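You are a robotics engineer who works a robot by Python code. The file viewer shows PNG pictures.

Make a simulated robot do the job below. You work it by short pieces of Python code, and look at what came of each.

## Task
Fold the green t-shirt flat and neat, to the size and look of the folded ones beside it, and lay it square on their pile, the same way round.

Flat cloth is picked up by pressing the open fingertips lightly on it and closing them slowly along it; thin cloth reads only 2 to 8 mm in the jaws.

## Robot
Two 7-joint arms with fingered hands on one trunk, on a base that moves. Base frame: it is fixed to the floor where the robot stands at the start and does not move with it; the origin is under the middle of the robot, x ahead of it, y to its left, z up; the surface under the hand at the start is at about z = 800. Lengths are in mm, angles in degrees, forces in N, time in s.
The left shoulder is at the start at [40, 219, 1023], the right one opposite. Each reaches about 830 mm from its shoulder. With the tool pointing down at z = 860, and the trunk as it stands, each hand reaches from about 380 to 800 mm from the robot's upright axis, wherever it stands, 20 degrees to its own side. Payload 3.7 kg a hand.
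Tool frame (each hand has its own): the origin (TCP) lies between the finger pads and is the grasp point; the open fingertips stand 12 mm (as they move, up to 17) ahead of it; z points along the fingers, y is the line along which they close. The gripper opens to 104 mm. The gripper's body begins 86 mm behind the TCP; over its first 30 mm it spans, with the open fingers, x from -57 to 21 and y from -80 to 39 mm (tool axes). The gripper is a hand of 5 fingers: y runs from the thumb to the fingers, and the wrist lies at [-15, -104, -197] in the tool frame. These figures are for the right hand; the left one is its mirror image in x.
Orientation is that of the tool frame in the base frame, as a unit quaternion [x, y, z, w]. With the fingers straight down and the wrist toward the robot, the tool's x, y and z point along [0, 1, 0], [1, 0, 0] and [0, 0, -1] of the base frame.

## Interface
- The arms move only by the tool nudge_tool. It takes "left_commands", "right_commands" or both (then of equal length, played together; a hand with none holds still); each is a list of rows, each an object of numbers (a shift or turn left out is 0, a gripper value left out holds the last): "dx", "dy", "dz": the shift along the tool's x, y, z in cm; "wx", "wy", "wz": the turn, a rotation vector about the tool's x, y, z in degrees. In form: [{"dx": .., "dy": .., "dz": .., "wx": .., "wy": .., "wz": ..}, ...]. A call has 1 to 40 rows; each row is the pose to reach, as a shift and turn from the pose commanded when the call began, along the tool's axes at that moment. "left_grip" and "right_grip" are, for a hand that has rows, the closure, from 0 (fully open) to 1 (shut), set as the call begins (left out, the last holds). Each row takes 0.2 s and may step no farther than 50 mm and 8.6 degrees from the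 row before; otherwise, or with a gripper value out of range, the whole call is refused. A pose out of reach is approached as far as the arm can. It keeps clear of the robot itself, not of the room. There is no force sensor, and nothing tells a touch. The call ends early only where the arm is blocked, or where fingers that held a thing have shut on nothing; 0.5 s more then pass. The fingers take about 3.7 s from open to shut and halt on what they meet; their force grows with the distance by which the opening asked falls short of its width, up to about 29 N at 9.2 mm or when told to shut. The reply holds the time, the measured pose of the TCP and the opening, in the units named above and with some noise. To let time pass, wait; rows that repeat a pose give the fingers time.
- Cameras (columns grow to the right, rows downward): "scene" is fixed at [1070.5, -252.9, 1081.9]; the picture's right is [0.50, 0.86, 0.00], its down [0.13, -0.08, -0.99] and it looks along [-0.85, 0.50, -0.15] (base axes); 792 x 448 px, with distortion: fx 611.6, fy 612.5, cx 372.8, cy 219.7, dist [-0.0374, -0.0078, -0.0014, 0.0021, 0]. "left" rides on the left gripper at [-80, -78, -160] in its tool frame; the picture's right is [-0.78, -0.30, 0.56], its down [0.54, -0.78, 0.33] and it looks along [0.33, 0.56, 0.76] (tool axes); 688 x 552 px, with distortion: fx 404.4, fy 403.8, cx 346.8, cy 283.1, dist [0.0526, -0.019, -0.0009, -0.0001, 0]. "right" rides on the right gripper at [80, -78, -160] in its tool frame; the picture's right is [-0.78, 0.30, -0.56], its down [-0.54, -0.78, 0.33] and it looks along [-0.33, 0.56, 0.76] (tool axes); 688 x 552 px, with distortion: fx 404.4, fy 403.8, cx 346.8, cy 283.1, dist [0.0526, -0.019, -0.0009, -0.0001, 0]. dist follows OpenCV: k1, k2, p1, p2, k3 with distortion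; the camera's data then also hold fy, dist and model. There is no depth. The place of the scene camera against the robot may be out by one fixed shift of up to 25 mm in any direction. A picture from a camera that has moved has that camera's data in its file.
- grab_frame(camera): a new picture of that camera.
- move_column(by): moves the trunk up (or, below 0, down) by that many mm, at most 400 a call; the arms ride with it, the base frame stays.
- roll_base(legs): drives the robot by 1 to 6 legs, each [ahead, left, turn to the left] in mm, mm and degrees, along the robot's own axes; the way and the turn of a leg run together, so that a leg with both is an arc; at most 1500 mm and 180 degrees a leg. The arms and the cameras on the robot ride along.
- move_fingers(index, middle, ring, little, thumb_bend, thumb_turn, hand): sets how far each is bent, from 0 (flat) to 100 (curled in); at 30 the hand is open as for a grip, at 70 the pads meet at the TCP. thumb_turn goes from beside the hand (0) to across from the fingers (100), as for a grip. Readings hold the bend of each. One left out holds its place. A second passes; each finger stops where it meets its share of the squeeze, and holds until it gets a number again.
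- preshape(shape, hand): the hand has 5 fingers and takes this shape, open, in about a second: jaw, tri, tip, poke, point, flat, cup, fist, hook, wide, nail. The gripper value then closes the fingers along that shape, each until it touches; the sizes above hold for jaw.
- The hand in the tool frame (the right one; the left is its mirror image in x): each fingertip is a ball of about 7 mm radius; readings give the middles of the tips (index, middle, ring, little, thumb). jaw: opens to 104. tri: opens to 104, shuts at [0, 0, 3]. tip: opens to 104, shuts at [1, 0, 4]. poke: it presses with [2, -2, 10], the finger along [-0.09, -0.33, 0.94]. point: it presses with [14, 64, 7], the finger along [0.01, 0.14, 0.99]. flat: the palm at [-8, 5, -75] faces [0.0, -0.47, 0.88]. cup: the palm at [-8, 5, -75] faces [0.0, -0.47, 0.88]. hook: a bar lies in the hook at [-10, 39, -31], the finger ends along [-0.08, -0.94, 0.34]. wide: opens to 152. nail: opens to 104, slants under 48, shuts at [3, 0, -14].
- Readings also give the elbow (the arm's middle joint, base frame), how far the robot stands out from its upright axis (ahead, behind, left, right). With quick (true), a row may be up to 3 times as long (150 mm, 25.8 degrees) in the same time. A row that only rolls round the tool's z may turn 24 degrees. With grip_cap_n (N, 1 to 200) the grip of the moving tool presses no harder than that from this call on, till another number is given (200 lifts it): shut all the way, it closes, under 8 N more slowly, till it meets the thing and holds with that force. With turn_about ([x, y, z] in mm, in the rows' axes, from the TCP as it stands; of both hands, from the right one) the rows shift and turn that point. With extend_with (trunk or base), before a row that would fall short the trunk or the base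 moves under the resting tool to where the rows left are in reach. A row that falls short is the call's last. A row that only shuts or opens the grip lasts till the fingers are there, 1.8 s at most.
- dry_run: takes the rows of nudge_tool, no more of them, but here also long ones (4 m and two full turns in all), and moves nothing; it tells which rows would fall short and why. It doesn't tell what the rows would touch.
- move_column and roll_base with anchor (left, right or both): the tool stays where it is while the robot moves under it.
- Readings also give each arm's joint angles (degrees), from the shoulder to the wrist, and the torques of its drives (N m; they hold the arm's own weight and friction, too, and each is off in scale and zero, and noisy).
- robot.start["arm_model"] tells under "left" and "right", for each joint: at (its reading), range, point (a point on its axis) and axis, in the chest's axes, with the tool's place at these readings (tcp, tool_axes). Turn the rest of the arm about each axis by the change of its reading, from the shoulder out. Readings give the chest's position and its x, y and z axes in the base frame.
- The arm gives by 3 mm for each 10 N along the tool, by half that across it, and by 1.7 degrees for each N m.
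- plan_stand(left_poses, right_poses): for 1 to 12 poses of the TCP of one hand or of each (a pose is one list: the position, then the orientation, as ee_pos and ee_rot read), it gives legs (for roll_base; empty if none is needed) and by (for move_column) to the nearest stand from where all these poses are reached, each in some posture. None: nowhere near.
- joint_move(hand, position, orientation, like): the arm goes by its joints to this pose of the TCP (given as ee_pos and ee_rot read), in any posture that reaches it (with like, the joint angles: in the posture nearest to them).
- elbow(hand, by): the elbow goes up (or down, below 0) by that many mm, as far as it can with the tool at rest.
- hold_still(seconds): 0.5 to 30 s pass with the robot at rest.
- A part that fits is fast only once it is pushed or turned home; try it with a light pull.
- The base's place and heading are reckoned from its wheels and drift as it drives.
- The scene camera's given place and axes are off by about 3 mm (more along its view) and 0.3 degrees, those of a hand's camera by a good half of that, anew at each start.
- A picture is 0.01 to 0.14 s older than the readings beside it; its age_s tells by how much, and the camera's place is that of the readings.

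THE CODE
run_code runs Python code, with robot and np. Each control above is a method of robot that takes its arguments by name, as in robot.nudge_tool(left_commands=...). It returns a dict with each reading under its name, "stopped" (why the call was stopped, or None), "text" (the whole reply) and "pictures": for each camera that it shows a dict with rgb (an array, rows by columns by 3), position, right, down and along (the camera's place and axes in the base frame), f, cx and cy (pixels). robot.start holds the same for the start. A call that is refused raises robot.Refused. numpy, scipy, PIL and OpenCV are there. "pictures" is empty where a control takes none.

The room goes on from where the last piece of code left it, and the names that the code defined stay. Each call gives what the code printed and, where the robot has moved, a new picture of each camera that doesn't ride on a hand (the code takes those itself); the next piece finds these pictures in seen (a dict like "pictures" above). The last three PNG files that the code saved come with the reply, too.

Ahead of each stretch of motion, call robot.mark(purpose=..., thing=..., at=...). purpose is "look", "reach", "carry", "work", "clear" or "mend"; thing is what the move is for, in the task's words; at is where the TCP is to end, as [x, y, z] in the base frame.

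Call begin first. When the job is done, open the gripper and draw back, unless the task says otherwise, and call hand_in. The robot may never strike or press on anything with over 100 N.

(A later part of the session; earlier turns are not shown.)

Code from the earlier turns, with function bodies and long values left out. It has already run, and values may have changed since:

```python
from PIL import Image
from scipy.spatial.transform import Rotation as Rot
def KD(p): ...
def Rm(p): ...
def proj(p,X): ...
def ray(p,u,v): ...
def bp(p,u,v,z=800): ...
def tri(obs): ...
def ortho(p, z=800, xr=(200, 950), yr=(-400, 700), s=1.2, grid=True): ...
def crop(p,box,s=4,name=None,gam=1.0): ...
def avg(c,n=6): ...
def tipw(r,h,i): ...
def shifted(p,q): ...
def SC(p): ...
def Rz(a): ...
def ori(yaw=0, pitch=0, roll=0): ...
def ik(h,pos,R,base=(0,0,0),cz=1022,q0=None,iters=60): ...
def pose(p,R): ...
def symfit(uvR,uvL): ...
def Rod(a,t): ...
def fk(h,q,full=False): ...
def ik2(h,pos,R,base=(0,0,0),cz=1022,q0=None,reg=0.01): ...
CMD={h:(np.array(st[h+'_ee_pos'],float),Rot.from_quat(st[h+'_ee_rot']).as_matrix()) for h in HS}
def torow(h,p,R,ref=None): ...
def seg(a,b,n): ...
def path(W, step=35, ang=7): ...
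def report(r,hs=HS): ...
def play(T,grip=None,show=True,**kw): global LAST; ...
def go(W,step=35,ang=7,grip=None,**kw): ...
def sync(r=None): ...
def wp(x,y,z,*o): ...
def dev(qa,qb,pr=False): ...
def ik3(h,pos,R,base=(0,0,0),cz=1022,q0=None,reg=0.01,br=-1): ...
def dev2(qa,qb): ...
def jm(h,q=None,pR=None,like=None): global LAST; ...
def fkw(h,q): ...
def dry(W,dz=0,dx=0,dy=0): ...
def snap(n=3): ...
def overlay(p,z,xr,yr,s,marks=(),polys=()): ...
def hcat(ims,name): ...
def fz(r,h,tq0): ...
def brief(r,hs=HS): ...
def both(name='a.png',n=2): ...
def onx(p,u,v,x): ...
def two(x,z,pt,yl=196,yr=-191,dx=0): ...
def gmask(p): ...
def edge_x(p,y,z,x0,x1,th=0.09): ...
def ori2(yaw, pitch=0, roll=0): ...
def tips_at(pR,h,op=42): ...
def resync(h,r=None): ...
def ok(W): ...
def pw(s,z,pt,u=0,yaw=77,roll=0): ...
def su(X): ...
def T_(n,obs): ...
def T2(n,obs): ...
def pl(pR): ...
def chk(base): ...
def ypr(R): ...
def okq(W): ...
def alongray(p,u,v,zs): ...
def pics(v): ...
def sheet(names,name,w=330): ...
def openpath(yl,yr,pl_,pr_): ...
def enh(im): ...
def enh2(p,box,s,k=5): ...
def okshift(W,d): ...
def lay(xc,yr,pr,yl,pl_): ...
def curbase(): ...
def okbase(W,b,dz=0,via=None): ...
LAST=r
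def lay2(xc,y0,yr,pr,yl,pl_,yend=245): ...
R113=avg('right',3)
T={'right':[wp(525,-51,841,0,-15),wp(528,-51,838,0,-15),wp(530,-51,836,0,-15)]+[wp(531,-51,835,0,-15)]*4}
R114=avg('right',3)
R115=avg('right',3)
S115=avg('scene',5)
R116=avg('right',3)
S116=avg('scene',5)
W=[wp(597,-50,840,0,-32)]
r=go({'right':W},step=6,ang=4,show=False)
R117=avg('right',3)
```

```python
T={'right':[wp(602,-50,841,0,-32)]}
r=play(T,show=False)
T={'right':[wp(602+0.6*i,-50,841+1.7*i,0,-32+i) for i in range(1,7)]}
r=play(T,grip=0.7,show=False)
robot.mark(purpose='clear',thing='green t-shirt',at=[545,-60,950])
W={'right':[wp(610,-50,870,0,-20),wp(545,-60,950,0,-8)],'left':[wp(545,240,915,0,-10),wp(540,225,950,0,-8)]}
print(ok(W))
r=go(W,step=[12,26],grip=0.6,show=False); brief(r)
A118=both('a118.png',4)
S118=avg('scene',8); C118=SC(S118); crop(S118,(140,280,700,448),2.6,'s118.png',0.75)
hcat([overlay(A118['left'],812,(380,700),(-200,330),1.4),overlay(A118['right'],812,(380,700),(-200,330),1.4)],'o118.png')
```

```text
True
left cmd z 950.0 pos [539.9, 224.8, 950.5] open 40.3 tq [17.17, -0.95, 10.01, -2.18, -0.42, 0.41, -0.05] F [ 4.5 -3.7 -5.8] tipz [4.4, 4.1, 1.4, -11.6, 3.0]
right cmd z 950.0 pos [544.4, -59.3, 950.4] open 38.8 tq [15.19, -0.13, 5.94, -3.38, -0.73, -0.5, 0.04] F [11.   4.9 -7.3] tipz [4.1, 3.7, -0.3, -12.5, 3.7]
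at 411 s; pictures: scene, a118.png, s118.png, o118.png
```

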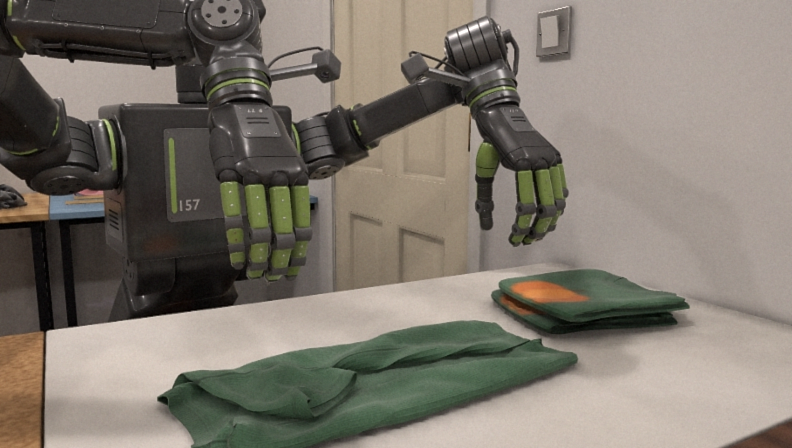

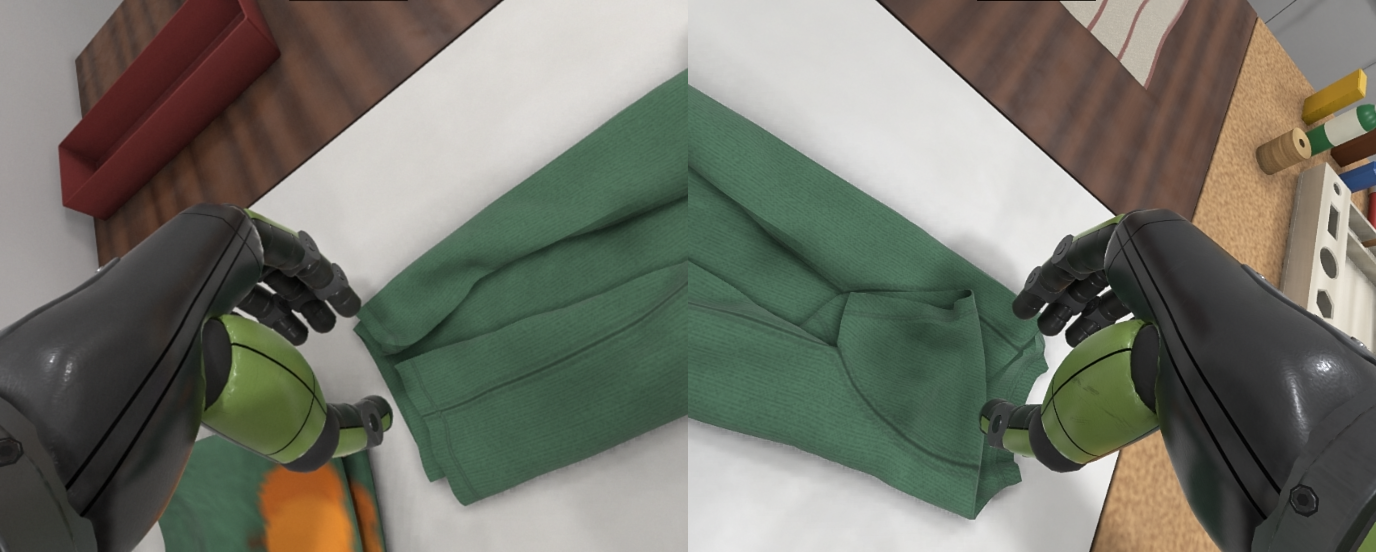

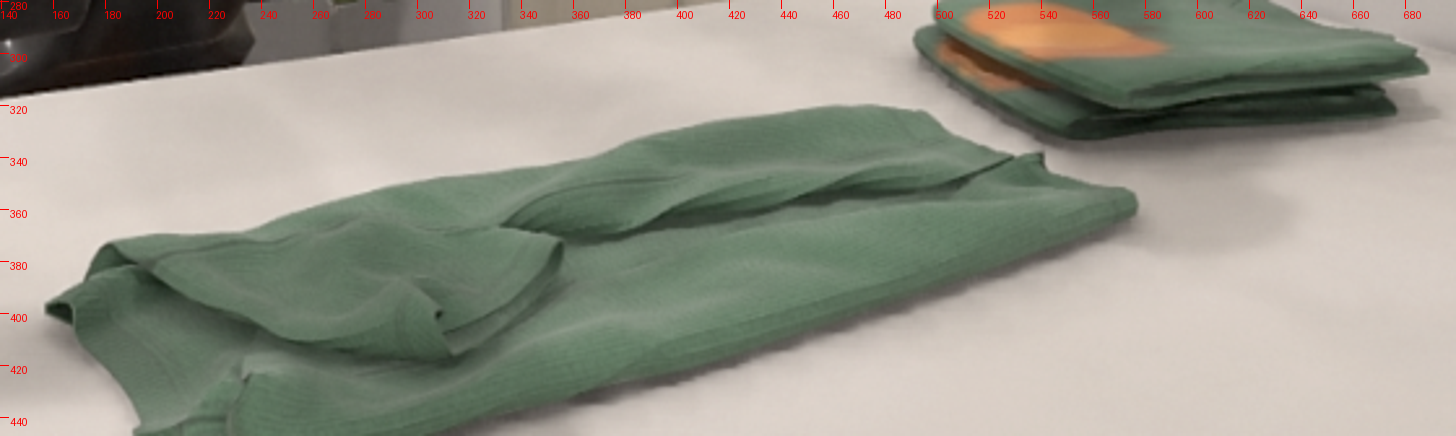

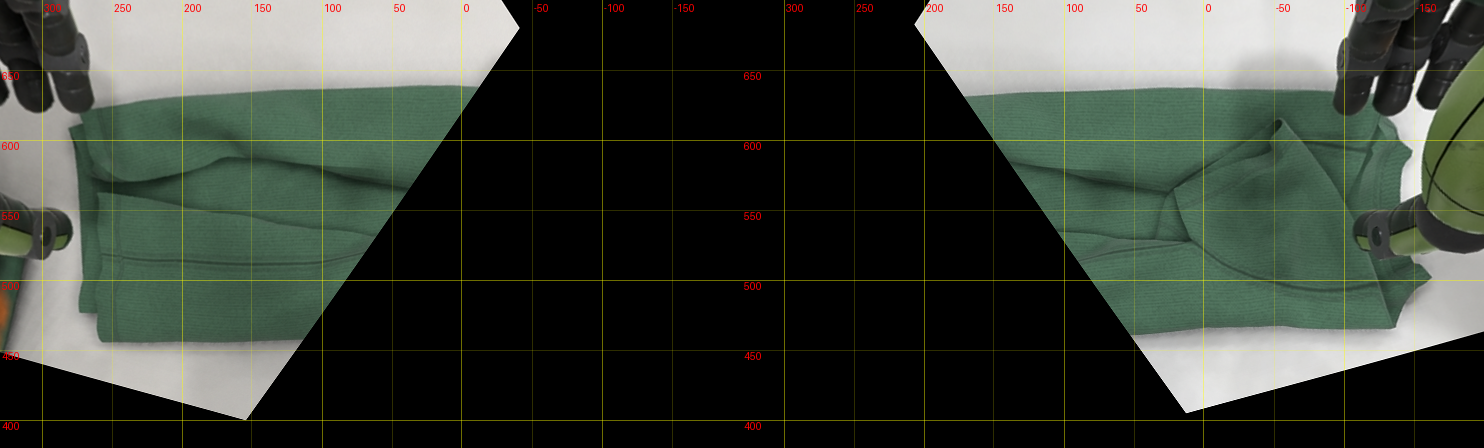

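```python
am=robot.start['arm_model']
print(am['right']['range'],am['left']['range'])
def foldW(xn,xf,yl,yr,assign,pl0=0,pr0=0,pl1=20,pr1=-15):
    near=lambda yaw,p0,p1:[wp(xn,-125,880,yaw,p0),wp(xn,-125,813,yaw,p0),wp(xn,-60,900,yaw,p0*.7+p1*.3),wp(xn-4,80,870,yaw,p1),wp(xn-10,257,845,yaw,p1)]
    far=lambda yaw,p0,p1:[wp(xf,-115,880,yaw,p0),wp(xf,-115,813,yaw,p0),wp(xf,-55,900,yaw,p0*.7+p1*.3),wp(xf-4,80,870,yaw,p1),wp(xf-10,247,845,yaw,p1)]
    if assign=='Lnear': return {'left':near(yl,pl0,pl1),'right':far(yr,pr0,pr1)}
    return {'left':far(yl,pl0,pl1),'right':near(yr,pr0,pr1)}
def why(W):
    t=robot.dry_run(**{h+'_commands':[torow(h,p,R) for p,R in W[h]] for h in W})['text']
    return 'OK' if 'every row is in reach' in t else ' | '.join(l[:130].replace(' hand would fall short','') for l in t.split('\n') if 'fall short' in l)
for assign in ('Lnear','Lfar'):
    for yl in (-45,-60,-75,-90):
        W=foldW(486,609,yl,60,assign); 
        print(assign,'L',yl,why({'left':W['left'],'right':[wp(545,-330,950,0,0)]*5}))
    for yr in (45,60,75,90):
        W=foldW(486,609,-60,yr,assign); 
        print(assign,'R',yr,why({'right':W['right'],'left':[wp(450,470,950,0,0)]*5}))
```

```text
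[[-66.0, 170.0], [-23.0, 147.0], [-147.0, 147.0], [2.0, 144.0], [-164.0, 164.0], [-115.0, 115.0], [-172.0, 172.0]] [[-66.0, 170.0], [-23.0, 147.0], [-147.0, 147.0], [2.0, 144.0], [-164.0, 164.0], [-115.0, 115.0], [-172.0, 172.0]]
Lnear L -45 OK
Lnear L -60 OK
Lnear L -75 OK
Lnear L -90 OK
Lnear R 45 right: row 1, 2, 3, 4, 5 (row 1: joint 7 at its end (1 is at the shoulder); short by 9.0 mm and 4.0 degrees;
Lnear R 60 right: row 1, 2, 3, 4, 5 (row 1: joint 7 at its end (1 is at the shoulder); short by 31.0 mm and 17.0 degree
Lnear R 75 right: row 1, 2, 3, 4, 5 (row 1: joint 7 at its end (1 is at the shoulder); short by 44.0 mm and 31.0 degree
Lnear R 90 right: row 1, 2, 3, 4, 5 (row 1: joint 7 at its end (1 is at the shoulder); short by 55.0 mm and 45.0 degree
Lfar L -45 OK
Lfar L -60 OK
Lfar L -75 left: row 1, 2 (row 1: joint 2 at its end (1 is at the shoulder); short by 10.0 mm and 2.0 degrees; another 
Lfar L -90 left: row 1, 2, 3, 5 (row 1: joint 2 at its end (1 is at the shoulder); short by 38.0 mm and 9.0 degrees; no
Lfar R 45 OK
Lfar R 60 right: row 1, 2, 3 (row 1: joint 7 at its end (1 is at the shoulder); short by 13.0 mm and 7.0 degrees; the 
Lfar R 75 right: row 1, 2, 3, 4, 5 (row 1: joint 7 at its end (1 is at the shoulder); short by 32.0 mm and 23.0 degree
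Lfar R 90 right: row 1, 2, 3, 4, 5 (row 1: joint 7 at its end (1 is at the shoulder); short by 47.0 mm and 38.0 degree
at 411 s; pictures: scene
```

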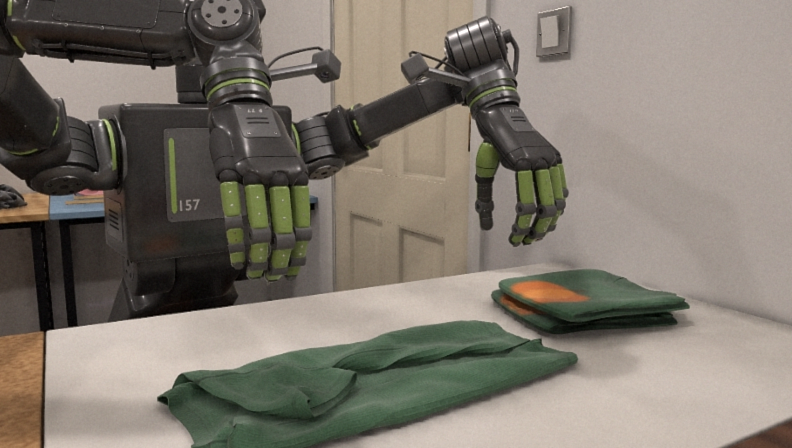

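```python
print(LAST['right_joint angles'],LAST['left_joint angles'],LAST['right_elbow'],LAST['left_elbow'])
W=foldW(486,609,-60,60,'Lnear')
print(robot.dry_run(right_commands=[torow('right',p,R) for p,R in W['right'][:2]])['text'])
```

```text
[123.7, 29.7, -111.2, 94.8, -88.9, 73.2, -110.9] [120.6, 38.0, -109.4, 90.6, 93.0, -69.5, 46.8] [319.9, -329.0, 1176.9] [236.1, 426.0, 1151.8]
right hand would fall short: row 1, 2 (row 1: joint 7 at its end (1 is at the shoulder); short by 31.0 mm and 17.0 degrees; another posture of the arm reaches the last pose; with extend_with the robot looks for a place from which the rows are in reach)
right fingertips at the last pose, as now bent (base frame): [[617.0, -87.0, 810.0], [632.0, -96.0, 810.0], [646.0, -104.0, 814.0], [661.0, -110.0, 826.0], [594.0, -139.0, 811.0]]
at 411 s; pictures: scene
```

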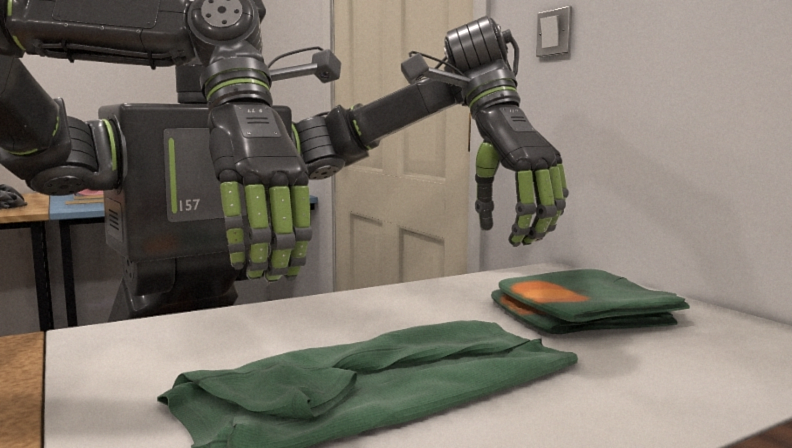

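```python
def feas(h,p,R,base,br,cz=1022):
    best=None
    for q0 in ([115,35,-105,90,90*(-br),70*br,(50 if br<0 else -110)],[100,30,-80,60,70*(-br),70*br,(0 if br<0 else -140)]):
        q,e,pts=ik3(h,p,R,base=base,cz=cz,q0=q0,br=br)
        if best is None or e<best[1]: best=(q,e,pts)
        if e<0.5: break
    return best
# check model on the present pose
print(feas('right',CMD['right'][0],CMD['right'][1],curbase(),1)[:2]); print(feas('right',CMD['right'][0],CMD['right'][1],curbase(),-1)[:2])
bases=[(5.7,4.9,5.6),(18,18,18),(26,28,30),(32,36,42)]
for b in bases:
    print('base',b)
    for nm,h,pos in [('Lnear start','left',(486,-125,813)),('Lnear end','left',(476,257,845)),('Lfar start','left',(609,-115,813)),('Lfar end','left',(599,247,845))]:
        print('  ',nm,{(y,p):round(feas(h,*wp(*pos,y,p),b,-1)[1]) for y in (-45,-60,-75,-90) for p in ((0,) if 'start' in nm else (0,20))})
    for nm,h,pos in [('Rnear start','right',(486,-125,813)),('Rnear end','right',(476,257,845)),('Rfar start','right',(609,-115,813)),('Rfar end','right',(599,247,845))]:
        for br in (1,-1):
            print('  ',nm,br,{(y,p):round(feas(h,*wp(*pos,y,p),b,br)[1]) for y in (45,60,75,90) for p in ((0,) if 'start' in nm else (0,-15))})
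```

```text
(array([ 119.94867912,   31.18359469, -106.25263098,   94.29896548,
        -91.42897411,   76.72836684, -111.77819829]), np.float64(0.00010871471693812812))
(array([ 119.81903791,   31.23760041, -106.07071639,   94.33571168,
         88.46100969,  -76.86361082,   68.23264669]), np.float64(0.00022950484126190088))
base (5.7, 4.9, 5.6)
   Lnear start {(-45, 0): 0, (-60, 0): 0, (-75, 0): 0, (-90, 0): 0}
   Lnear end {(-45, 0): 0, (-45, 20): 0, (-60, 0): 0, (-60, 20): 0, (-75, 0): 0, (-75, 20): 0, (-90, 0): 0, (-90, 20): 0}
   Lfar start {(-45, 0): 0, (-60, 0): 0, (-75, 0): 7, (-90, 0): 24}
   Lfar end {(-45, 0): 0, (-45, 20): 0, (-60, 0): 0, (-60, 20): 0, (-75, 0): 0, (-75, 20): 0, (-90, 0): 0, (-90, 20): 5}
   Rnear start 1 {(45, 0): 0, (60, 0): 22, (75, 0): 56, (90, 0): 89}
   Rnear start -1 {(45, 0): 0, (60, 0): 0, (75, 0): 0, (90, 0): 0}
   Rnear end 1 {(45, 0): 0, (45, -15): 0, (60, 0): 0, (60, -15): 1, (75, 0): 16, (75, -15): 34, (90, 0): 55, (90, -15): 69}
   Rnear end -1 {(45, 0): 0, (45, -15): 0, (60, 0): 0, (60, -15): 0, (75, 0): 0, (75, -15): 1, (90, 0): 0, (90, -15): 6}
   Rfar start 1 {(45, 0): 16, (60, 0): 54, (75, 0): 86, (90, 0): 117}
   Rfar start -1 {(45, 0): 0, (60, 0): 0, (75, 0): 0, (90, 0): 0}
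   Rfar end 1 {(45, 0): 0, (45, -15): 36, (60, 0): 31, (60, -15): 58, (75, 0): 66, (75, -15): 87, (90, 0): 101, (90, -15): 117}
   Rfar end -1 {(45, 0): 0, (45, -15): 35, (60, 0): 2, (60, -15): 39, (75, 0): 13, (75, -15): 44, (90, 0): 27, (90, -15): 51}
base (18, 18, 18)
   Lnear start {(-45, 0): 0, (-60, 0): 0, (-75, 0): 0, (-90, 0): 8}
   Lnear end {(-45, 0): 0, (-45, 20): 0, (-60, 0): 0, (-60, 20): 0, (-75, 0): 0, (-75, 20): 0, (-90, 0): 0, (-90, 20): 0}
   Lfar start {(-45, 0): 35, (-60, 0): 41, (-75, 0): 52, (-90, 0): 66}
   Lfar end {(-45, 0): 0, (-45, 20): 0, (-60, 0): 0, (-60, 20): 0, (-75, 0): 0, (-75, 20): 0, (-90, 0): 17, (-90, 20): 26}
   Rnear start 1 {(45, 0): 0, (60, 0): 21, (75, 0): 59, (90, 0): 95}
   Rnear start -1 {(45, 0): 0, (60, 0): 0, (75, 0): 0, (90, 0): 0}
   Rnear end 1 {(45, 0): 0, (45, -15): 0, (60, 0): 0, (60, -15): 0, (75, 0): 0, (75, -15): 5, (90, 0): 31, (90, -15): 43}
   Rnear end -1 {(45, 0): 0, (45, -15): 0, (60, 0): 0, (60, -15): 0, (75, 0): 0, (75, -15): 0, (90, 0): 0, (90, -15): 0}
   Rfar start 1 {(45, 0): 8, (60, 0): 45, (75, 0): 82, (90, 0): 117}
   Rfar start -1 {(45, 0): 0, (60, 0): 0, (75, 0): 0, (90, 0): 0}
   Rfar end 1 {(45, 0): 0, (45, -15): 0, (60, 0): 1, (60, -15): 24, (75, 0): 40, (75, -15): 58, (90, 0): 77, (90, -15): 91}
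   Rfar end -1 {(45, 0): 0, (45, -15): 0, (60, 0): 0, (60, -15): 0, (75, 0): 0, (75, -15): 0, (90, 0): 0, (90, -15): 5}
base (26, 28, 30)
   Lnear start {(-45, 0): 45, (-60, 0): 45, (-75, 0): 51, (-90, 0): 61}
   Lnear end {(-45, 0): 0, (-45, 20): 0, (-60, 0): 0, (-60, 20): 0, (-75, 0): 0, (-75, 20): 0, (-90, 0): 0, (-90, 20): 0}
   Lfar start {(-45, 0): 92, (-60, 0): 97, (-75, 0): 106, (-90, 0): 118}
   Lfar end {(-45, 0): 0, (-45, 20): 0, (-60, 0): 5, (-60, 20): 0, (-75, 0): 23, (-75, 20): 22, (-90, 0): 41, (-90, 20): 50}
   Rnear start 1 {(45, 0): 0, (60, 0): 19, (75, 0): 46, (90, 0): 73}
   Rnear start -1 {(45, 0): 0, (60, 0): 0, (75, 0): 0, (90, 0): 0}
   Rnear end 1 {(45, 0): 0, (45, -15): 0, (60, 0): 0, (60, -15): 0, (75, 0): 0, (75, -15): 0, (90, 0): 12, (90, -15): 20}
   Rnear end -1 {(45, 0): 0, (45, -15): 0, (60, 0): 0, (60, -15): 0, (75, 0): 0, (75, -15): 0, (90, 0): 0, (90, -15): 0}
   Rfar start 1 {(45, 0): 7, (60, 0): 42, (75, 0): 91, (90, 0): 130}
   Rfar start -1 {(45, 0): 0, (60, 0): 0, (75, 0): 0, (90, 0): 0}
   Rfar end 1 {(45, 0): 0, (45, -15): 0, (60, 0): 0, (60, -15): 0, (75, 0): 20, (75, -15): 34, (90, 0): 59, (90, -15): 70}
   Rfar end -1 {(45, 0): 0, (45, -15): 0, (60, 0): 0, (60, -15): 0, (75, 0): 0, (75, -15): 0, (90, 0): 0, (90, -15): 0}
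base (32, 36, 42)
   Lnear start {(-45, 0): 98, (-60, 0): 99, (-75, 0): 105, (-90, 0): 115}
   Lnear end {(-45, 0): 0, (-45, 20): 0, (-60, 0): 0, (-60, 20): 0, (-75, 0): 0, (-75, 20): 0, (-90, 0): 0, (-90, 20): 0}
   Lfar start {(-45, 0): 151, (-60, 0): 155, (-75, 0): 163, (-90, 0): 175}
   Lfar end {(-45, 0): 18, (-45, 20): 0, (-60, 0): 35, (-60, 20): 19, (-75, 0): 52, (-75, 20): 47, (-90, 0): 71, (-90, 20): 76}
   Rnear start 1 {(45, 0): 9, (60, 0): 32, (75, 0): 58, (90, 0): 82}
   Rnear start -1 {(45, 0): 4, (60, 0): 0, (75, 0): 0, (90, 0): 0}
   Rnear end 1 {(45, 0): 0, (45, -15): 0, (60, 0): 0, (60, -15): 0, (75, 0): 0, (75, -15): 0, (90, 0): 0, (90, -15): 2}
   Rnear end -1 {(45, 0): 0, (45, -15): 0, (60, 0): 0, (60, -15): 0, (75, 0): 0, (75, -15): 0, (90, 0): 0, (90, -15): 0}
   Rfar start 1 {(45, 0): 14, (60, 0): 45, (75, 0): 73, (90, 0): 100}
   Rfar start -1 {(45, 0): 0, (60, 0): 0, (75, 0): 0, (90, 0): 0}
   Rfar end 1 {(45, 0): 0, (45, -15): 0, (60, 0): 0, (60, -15): 0, (75, 0): 6, (75, -15): 16, (90, 0): 46, (90, -15): 54}
   Rfar end -1 {(45, 0): 0, (45, -15): 0, (60, 0): 0, (60, -15): 0, (75, 0): 0, (75, -15): 0, (90, 0): 0, (90, -15): 0}
at 411 s; pictures: none, as the robot has not moved
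```

```python
pR=wp(482,-150,950,80,0)
q1,e,pts=feas('right',*pR,curbase(),-1); print(q1.round(0),e)
q0=np.array(LAST['right_joint angles'])
b=curbase(); B=Rz(b[2]); o=np.array([b[0],b[1],1022])+B@np.array([3,0,0])
for t in np.linspace(0,1,9):
    P_,Rt=fk('right',q0+(q1-q0)*t); print(round(t,2),(B@P_+o).round(0),(B@Rt[:,2]).round(2))
R=A118['right']
for n,uv in [('tray corner',(1325-688,163)),('tray near',(1280-688,290)),('cyl',(1270-688,170)),('yellow',(1305-688,118))]:
    print(n,bp(R,*uv,800).round(0),bp(R,*uv,850).round(0))
```

```text
[103.  58. -85.  98. 119. -74. -33.] 0.004212310992948439
0.0 [543. -56. 951.] [-0.13 -0.   -0.99]
0.12 [491.  43. 981.] [-0.39  0.58 -0.72]
0.25 [ 483.   98. 1078.] [-0.37  0.92 -0.1 ]
0.38 [ 534.   83. 1175.] [-0.01  0.88  0.48]
0.5 [ 616.   14. 1211.] [0.53 0.53 0.67]
0.62 [ 678.  -71. 1165.] [0.93 0.11 0.35]
0.75 [ 675. -130. 1067.] [ 0.96 -0.13 -0.26]
0.88 [ 601. -150.  979.] [ 0.59 -0.12 -0.8 ]
1.0 [ 482. -150.  950.] [ 0. -0. -1.]
tray corner [1236. -554.  800.] [1119. -464.  850.]
tray near [ 886. -471.  800.] [ 824. -394.  850.]
cyl [1085. -406.  800.] [ 991. -339.  850.]
yellow [1291. -477.  800.] [1165. -399.  850.]
at 411 s; pictures: none, as the robot has not moved
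```

```python
def fw(yr0,pr0,yr1,pr1,yl0=-60,pl0=0,yl1=-85,pl1=20):
    m=lambda a,b,t:a+(b-a)*t
    ys=[(-135,885,0),(-135,815,0),(-120,855,.1),(-70,898,.3),(0,895,.55),(80,870,.8),(257,845,1)]
    Wr=[wp(482-10*t,y,z,m(yr0,yr1,t),m(pr0,pr1,t)) for y,z,t in ys]
    Wl=[wp(612-10*t,y+10*(1-t),z,m(yl0,yl1,t),m(pl0,pl1,t)) for y,z,t in ys]
    return {'left':[wp(590,90,950,-35,0)]+Wl,'right':[wp(490,-135,930,30,3)]+Wr}
for a in [(50,0,60,0),(55,0,65,0),(55,8,65,0),(60,8,68,0),(60,12,70,0),(55,8,60,-10),(55,8,55,-20)]:
    print(a,why(fw(*a)))
```

```text
(50, 0, 60, 0) OK
(55, 0, 65, 0) right: row 2, 3, 4 (row 2: joint 7 at its end (1 is at the shoulder); short by 4.0 mm and 3.0 degrees; anoth
(55, 8, 65, 0) right: row 2, 3, 4 (row 2: joint 7 at its end (1 is at the shoulder); short by 7.0 mm and 4.0 degrees; anoth
(60, 8, 68, 0) right: row 2, 3, 4, 5, 6 (row 2: joint 7 at its end (1 is at the shoulder); short by 14.0 mm and 9.0 degrees
(60, 12, 70, 0) right: row 2, 3, 4, 5, 6 (row 2: joint 7 at its end (1 is at the shoulder); short by 13.0 mm and 9.0 degrees
(55, 8, 60, -10) right: row 2, 3, 4 (row 2: joint 7 at its end (1 is at the shoulder); short by 7.0 mm and 4.0 degrees; anoth
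(55, 8, 55, -20) right: row 2, 3 (row 2: joint 7 at its end (1 is at the shoulder); short by 7.0 mm and 4.0 degrees; no clear
at 411 s; pictures: scene
```

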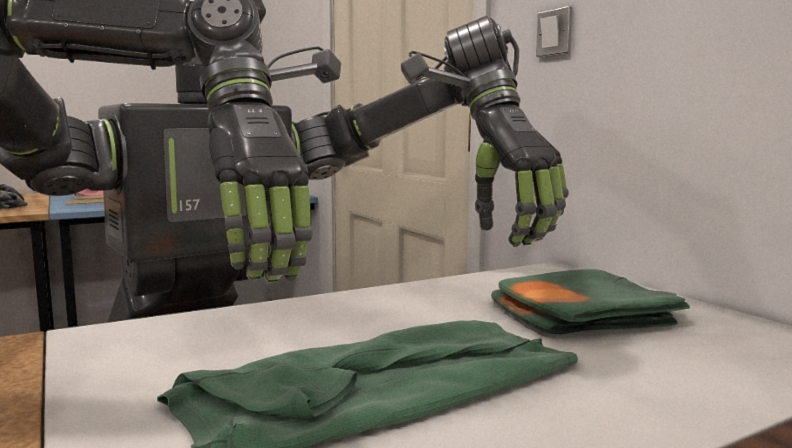

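```python
robot.mark(purpose='reach',thing='green t-shirt: near shoulder',at=[482,-150,950])
pR=wp(482,-150,950,80,0)
quat=Rot.from_matrix(pR[1]).as_quat()
try:
    r=robot.joint_move(hand='right',position=pR[0].tolist(),orientation=quat.tolist(),like=q1.round(1).tolist())
    print(r['text']); LAST=r
    CMD['right']=pR
except robot.Refused as e:
    print('refused',e)
```

```text
time_s: 416.8
left_ee_pos: [540.3, 224.7, 950.2]
left_ee_rot: [0.706, 0.705, -0.05, -0.05]
left_opening: 40.3
left_shape: jaw
left_bend: [54.0, 54.0, 54.0, 54.0, 55.0, 100.0]
left_fingertips: [[-6.2, 28.0, 4.4], [11.1, 27.7, 4.1], [27.1, 27.7, 1.4], [42.4, 30.2, -11.6], [0.8, -28.1, 3.0]]
left_joint angles: [121.3, 37.8, -110.8, 90.6, 93.6, -68.6, 46.7]
left_joint torques: [17.52, -0.67, 10.02, -1.86, -0.51, 0.35, -0.02]
left_elbow: [235.0, 425.0, 1156.0]
right_ee_pos: [482.1, -150.4, 949.9]
right_ee_rot: [0.087, 0.996, 0.0, 0.001]
right_opening: 38.8
right_shape: jaw
right_bend: [54.0, 54.0, 54.0, 54.0, 55.0, 100.0]
right_fingertips: [[5.0, 28.2, 4.1], [-11.9, 28.2, 3.7], [-26.5, 28.0, -0.3], [-42.5, 30.5, -12.5], [0.4, -29.4, 3.7]]
right_joint angles: [100.5, 57.6, -81.3, 98.3, 117.7, -74.7, -32.0]
right_joint torques: [13.22, -0.15, 6.77, -0.95, 0.17, 0.51, 0.06]
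right_elbow: [273.8, -450.1, 1063.0]
trunk travel left (down, up): [-262.0, 210.0]
robot x, y, heading: [5.7, 4.9, 5.6]
stands out: [620.0, 410.0, 470.0, 550.0]
chest position: [8.4, 2.5, 1025.3]
chest axes: [[0.9955, 0.0951, -0.0018], [-0.0951, 0.9955, 0.0005], [0.0019, -0.0003, 1.0]]
at 417 s; pictures: scene
```

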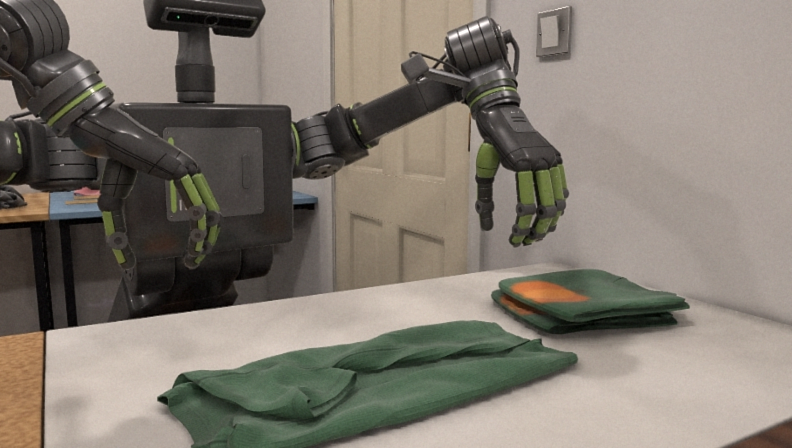

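```python
def fw(yr0,pr0,yr1,pr1,yl0=-60,pl0=0,yl1=-85,pl1=20):
    m=lambda a,b,t:a+(b-a)*t
    ys=[(-135,885,0),(-135,815,0),(-120,855,.1),(-70,898,.3),(0,895,.55),(80,870,.8),(257,845,1)]
    Wr=[wp(482-10*t,y,z,m(yr0,yr1,t),m(pr0,pr1,t)) for y,z,t in ys]
    Wl=[wp(612-10*t,y+10*(1-t),z,m(yl0,yl1,t),m(pl0,pl1,t)) for y,z,t in ys]
    return {'left':[wp(590,90,950,-35,0)]+Wl,'right':[wp(482,-140,920,yr0,3)]+Wr}
for a in [(80,0,90,0),(80,0,90,-10),(80,0,80,-20),(75,0,85,-15),(80,0,90,0,-68,0,-90,20),(80,0,90,0,-65,0,-90,10)]:
    print(a,why(fw(*a)))
R119=avg('right',6)
hcat([Image.fromarray(R119['rgb']),overlay(R119,815,(420,680),(-200,60),2.2)],'a119.png')
```

```text
(80, 0, 90, 0) OK
(80, 0, 90, -10) OK
(80, 0, 80, -20) right: row 8 (row 8: joint 2 at its end (1 is at the shoulder); short by 10.0 mm and 0.0 degrees; no clear p
(75, 0, 85, -15) OK
(80, 0, 90, 0, -68, 0, -90, 20) left: row 2, 8 (row 2: joint 2 at its end (1 is at the shoulder); short by 5.0 mm and 1.0 degrees; no clear 
(80, 0, 90, 0, -65, 0, -90, 10) left: row 8 (row 8: the arm is stretched; short by 7.0 mm and 0.0 degrees; no clear posture reaches the last
at 417 s; pictures: scene, a119.png
```

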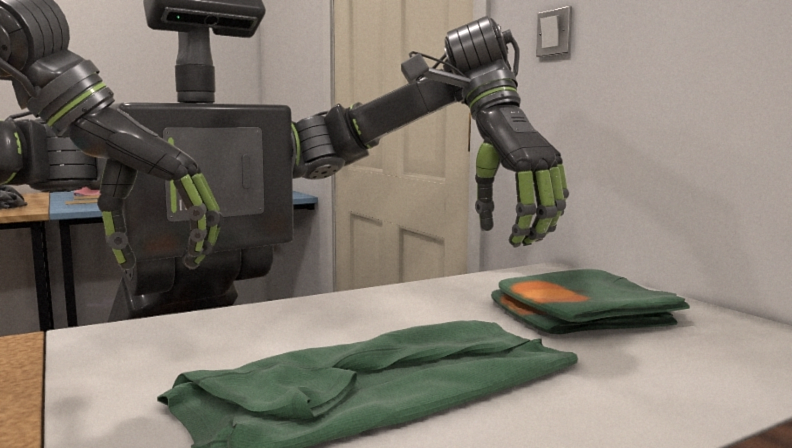

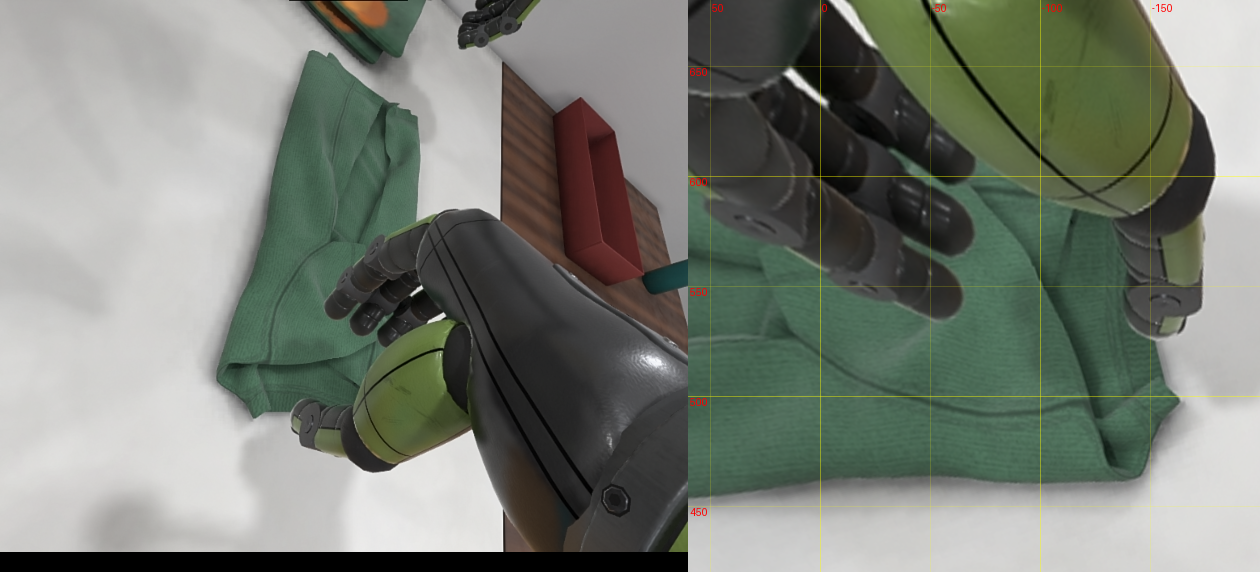

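```python
robot.mark(purpose='reach',thing='green t-shirt: both shoulders',at=[612,-120,815])
W={'left':[wp(590,60,945,-38,-2),wp(612,-112,885,-60,0)],'right':[wp(482,-145,925,80,0),wp(482,-138,885,80,0)]}
print(ok(W))
r=go(W,step=32,ang=7,grip=0.69,show=False); brief(r)
A120=both('a120.png',4)
S120=avg('scene',6); C120=SC(S120)
hcat([overlay(A120['left'],815,(420,680),(-200,60),2.6),overlay(A120['right'],815,(420,680),(-200,60),2.6)],'o120.png')
```

```text
True
left cmd z 885.0 pos [612.0, -112.2, 885.7] open 29.7 tq [21.34, 1.97, 6.73, -0.39, 0.01, 0.63, -0.05] F [-3.   4.6  0.1] tipz [4.1, 4.3, 0.5, -12.2, 3.3]
right cmd z 885.0 pos [482.3, -138.6, 885.0] open 30.9 tq [13.45, 0.24, 6.75, -0.5, 0.22, 0.47, 0.04] F [ 3.1  4.9 -7.2] tipz [3.7, 4.6, -0.1, -12.3, 3.5]
at 421 s; pictures: scene, a120.png, o120.png
```

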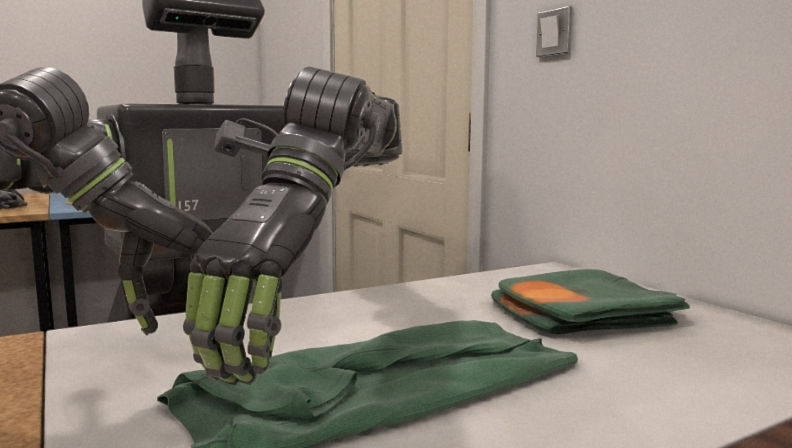

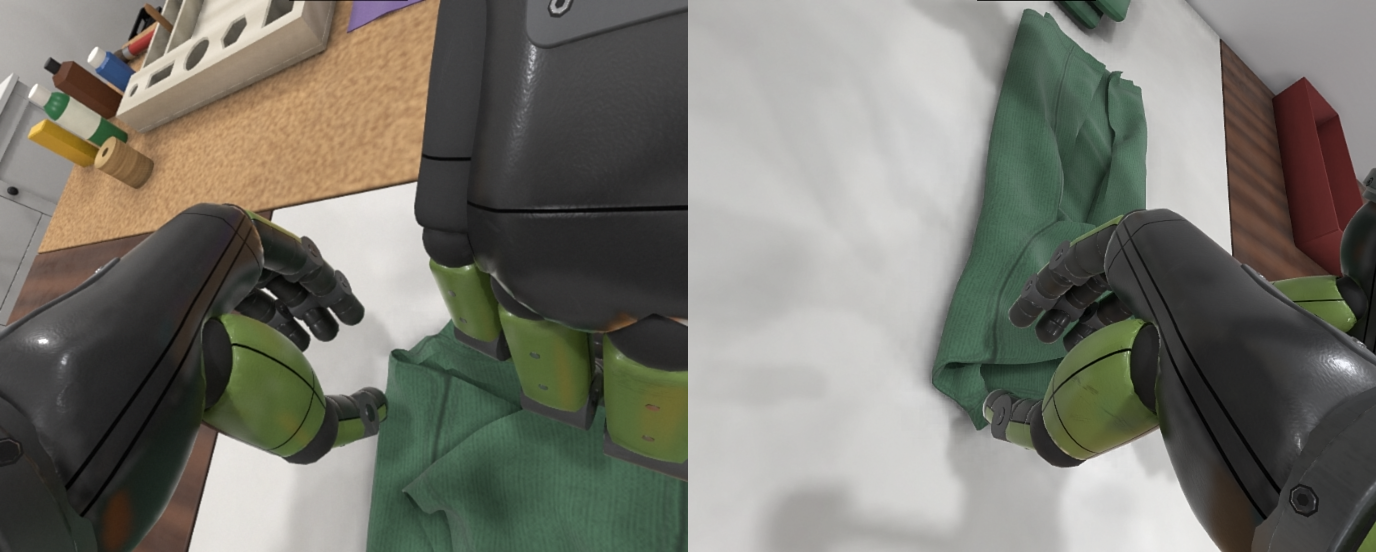

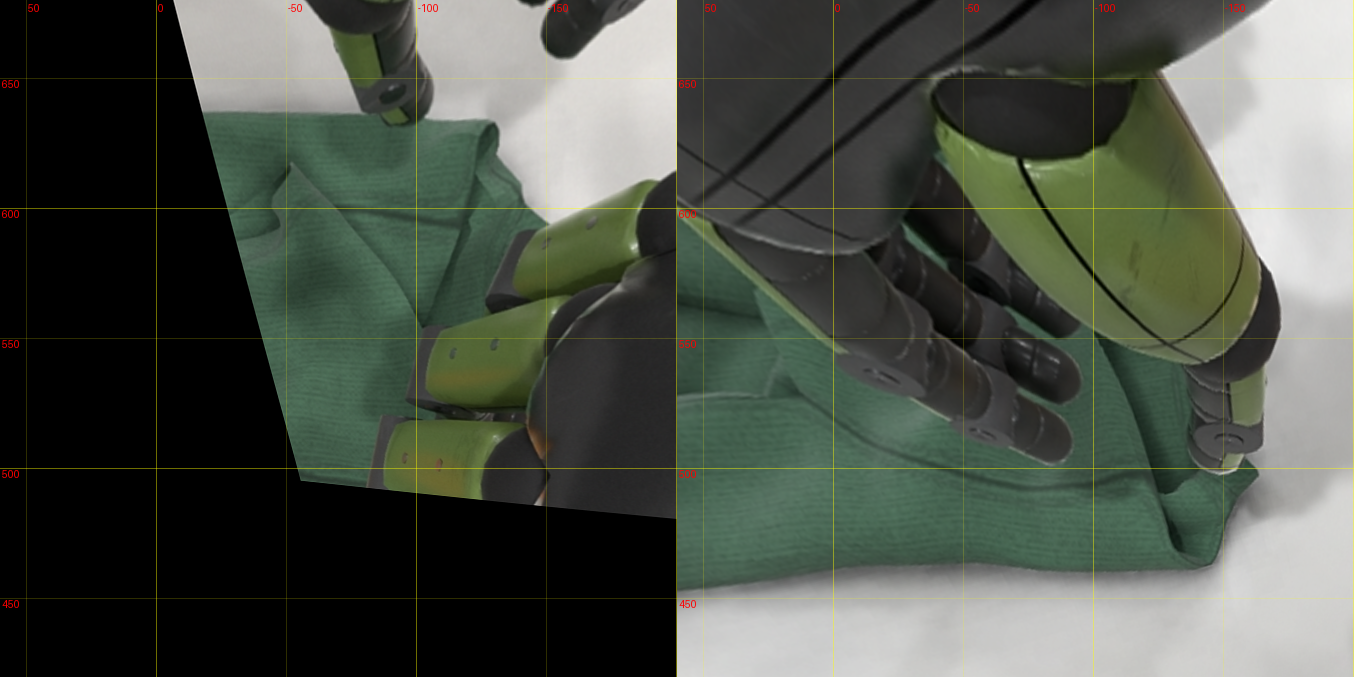

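```python
W={'left':[wp(615,-126,845,-60,-2),wp(615,-126,815,-60,-3)],'right':[wp(481,-139,845,80,3),wp(481,-139,815,80,5)]}
print(ok(W))
r=go(W,step=[20,10],show=False); brief(r)
A121=both('a121.png',3)
S121=avg('scene',4); crop(S121,(100,280,400,448),4,'s121.png',0.75)
```

```text
True
left cmd z 815.0 pos [614.8, -125.1, 816.3] open 29.7 tq [20.35, 0.39, 4.05, -0.13, 0.16, 0.48, -0.06] F [-1.5  1.9 -2.5] tipz [4.1, 4.3, 0.5, -12.2, 3.3]
right cmd z 815.0 pos [481.5, -139.4, 817.5] open 31.8 tq [10.32, 0.81, 4.61, -0.72, -0.15, 0.01, -0.01] F [  2.2   3.5 -13.3] tipz [3.7, 4.6, -0.1, -12.3, 3.5]
at 422 s; pictures: scene, a121.png, s121.png
```

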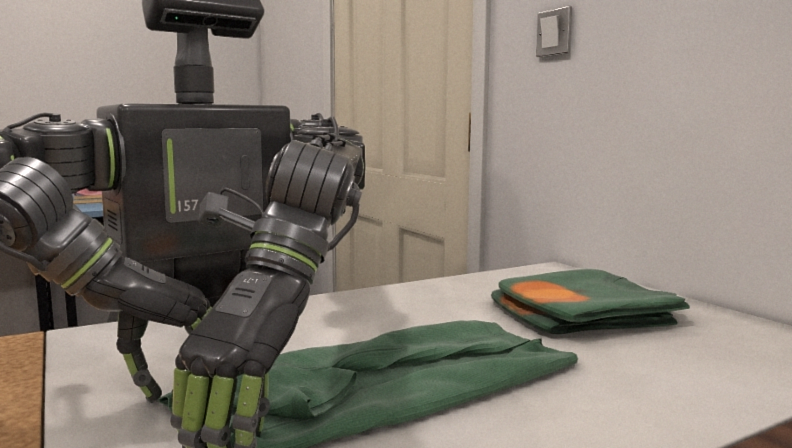

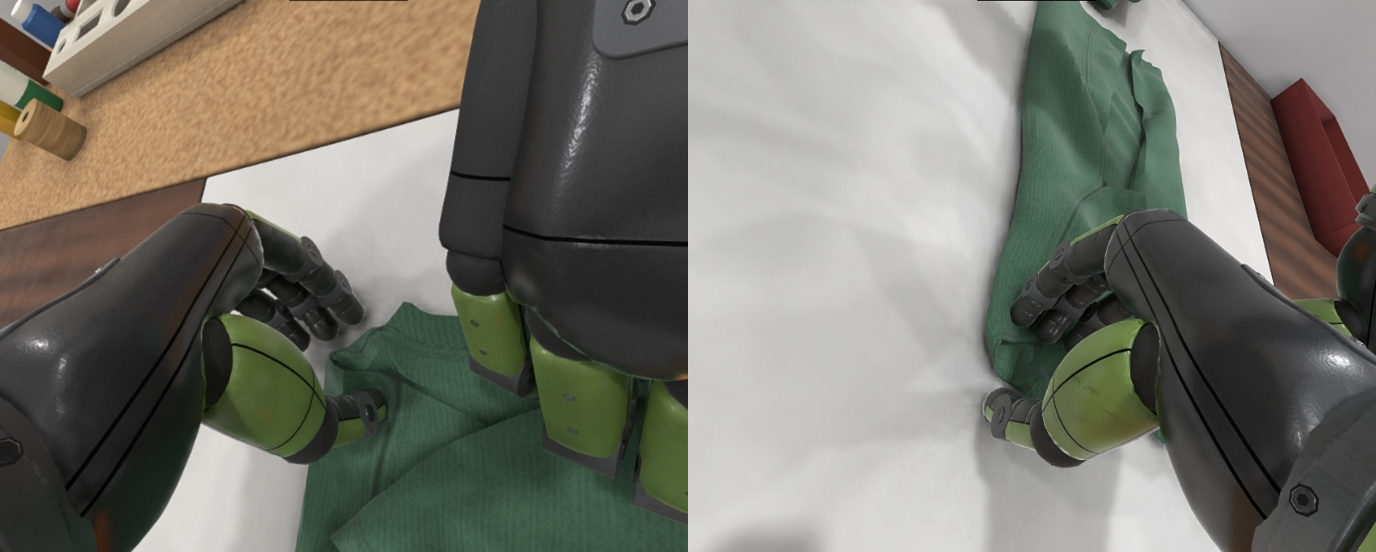

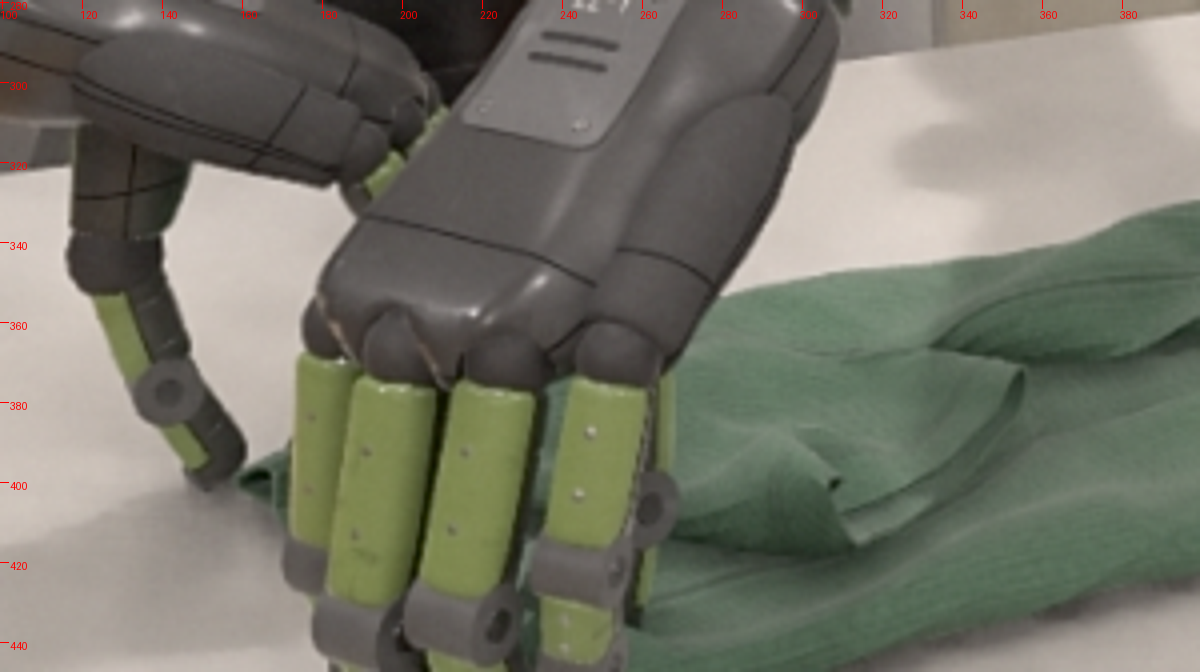

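```python
dl=np.array([-0.5,0.866]); dr=np.array([0.174,0.985])
T={'left':[wp(*(np.array([615,-126])+dl*min(i,6)*1.7),814,-60,-5) for i in range(0,9)],
   'right':[wp(*(np.array([481,-139])+dr*min(i,6)*1.7),814,80,8) for i in range(0,9)]}
r=play(T,grip=1.0,show=False); brief(r)
A122=both('a122.png',3)
pl_,pr_=CMD['left'][0],CMD['right'][0]; print(pl_,pr_)
W={'left':[wp(pl_[0],pl_[1]+5,845,-61,0)],'right':[wp(pr_[0],pr_[1]+5,845,81,6)]}
robot.mark(purpose='work',thing='green t-shirt: fold in half',at=[600,250,845])
r=go(W,step=12,show=False); brief(r)
A123=both('a123.png',3)
S123=avg('scene',4); crop(S123,(100,240,600,448),2.8,'s123.png',0.75)
```

```text
left cmd z 814.0 pos [610.7, -116.6, 815.7] open 0.0 tq [19.34, 0.91, 4.12, 0.06, -0.04, 0.32, -0.03] F [-2.1  2.8 -4.1] tipz [5.3, 4.6, 1.6, -12.0, 3.7]
right cmd z 814.0 pos [483.0, -129.2, 817.7] open 0.0 tq [9.09, 1.72, 4.49, 0.12, -0.22, 0.01, -0.07] F [ -0.6   2.  -13.2] tipz [3.1, 4.3, -0.4, -12.2, 2.4]
[ 609.9    -117.1668  814.    ] [ 482.7748 -128.953   814.    ]
left cmd z 845.0 pos [610.5, -112.1, 846.0] open 0.0 tq [21.16, 1.47, 6.67, 0.05, 0.0, 0.66, 0.01] F [-3.7  4.1  0.2] tipz [5.3, 4.8, 1.6, -12.0, 3.7]
right cmd z 845.0 pos [483.0, -125.1, 845.0] open 0.0 tq [13.27, 0.63, 6.7, -0.75, 0.24, 0.4, 0.05] F [ 2.7  3.7 -7.1] tipz [4.1, 4.5, -0.3, -11.9, 2.7]
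at 426 s; pictures: scene, a122.png, a123.png, s123.png
```

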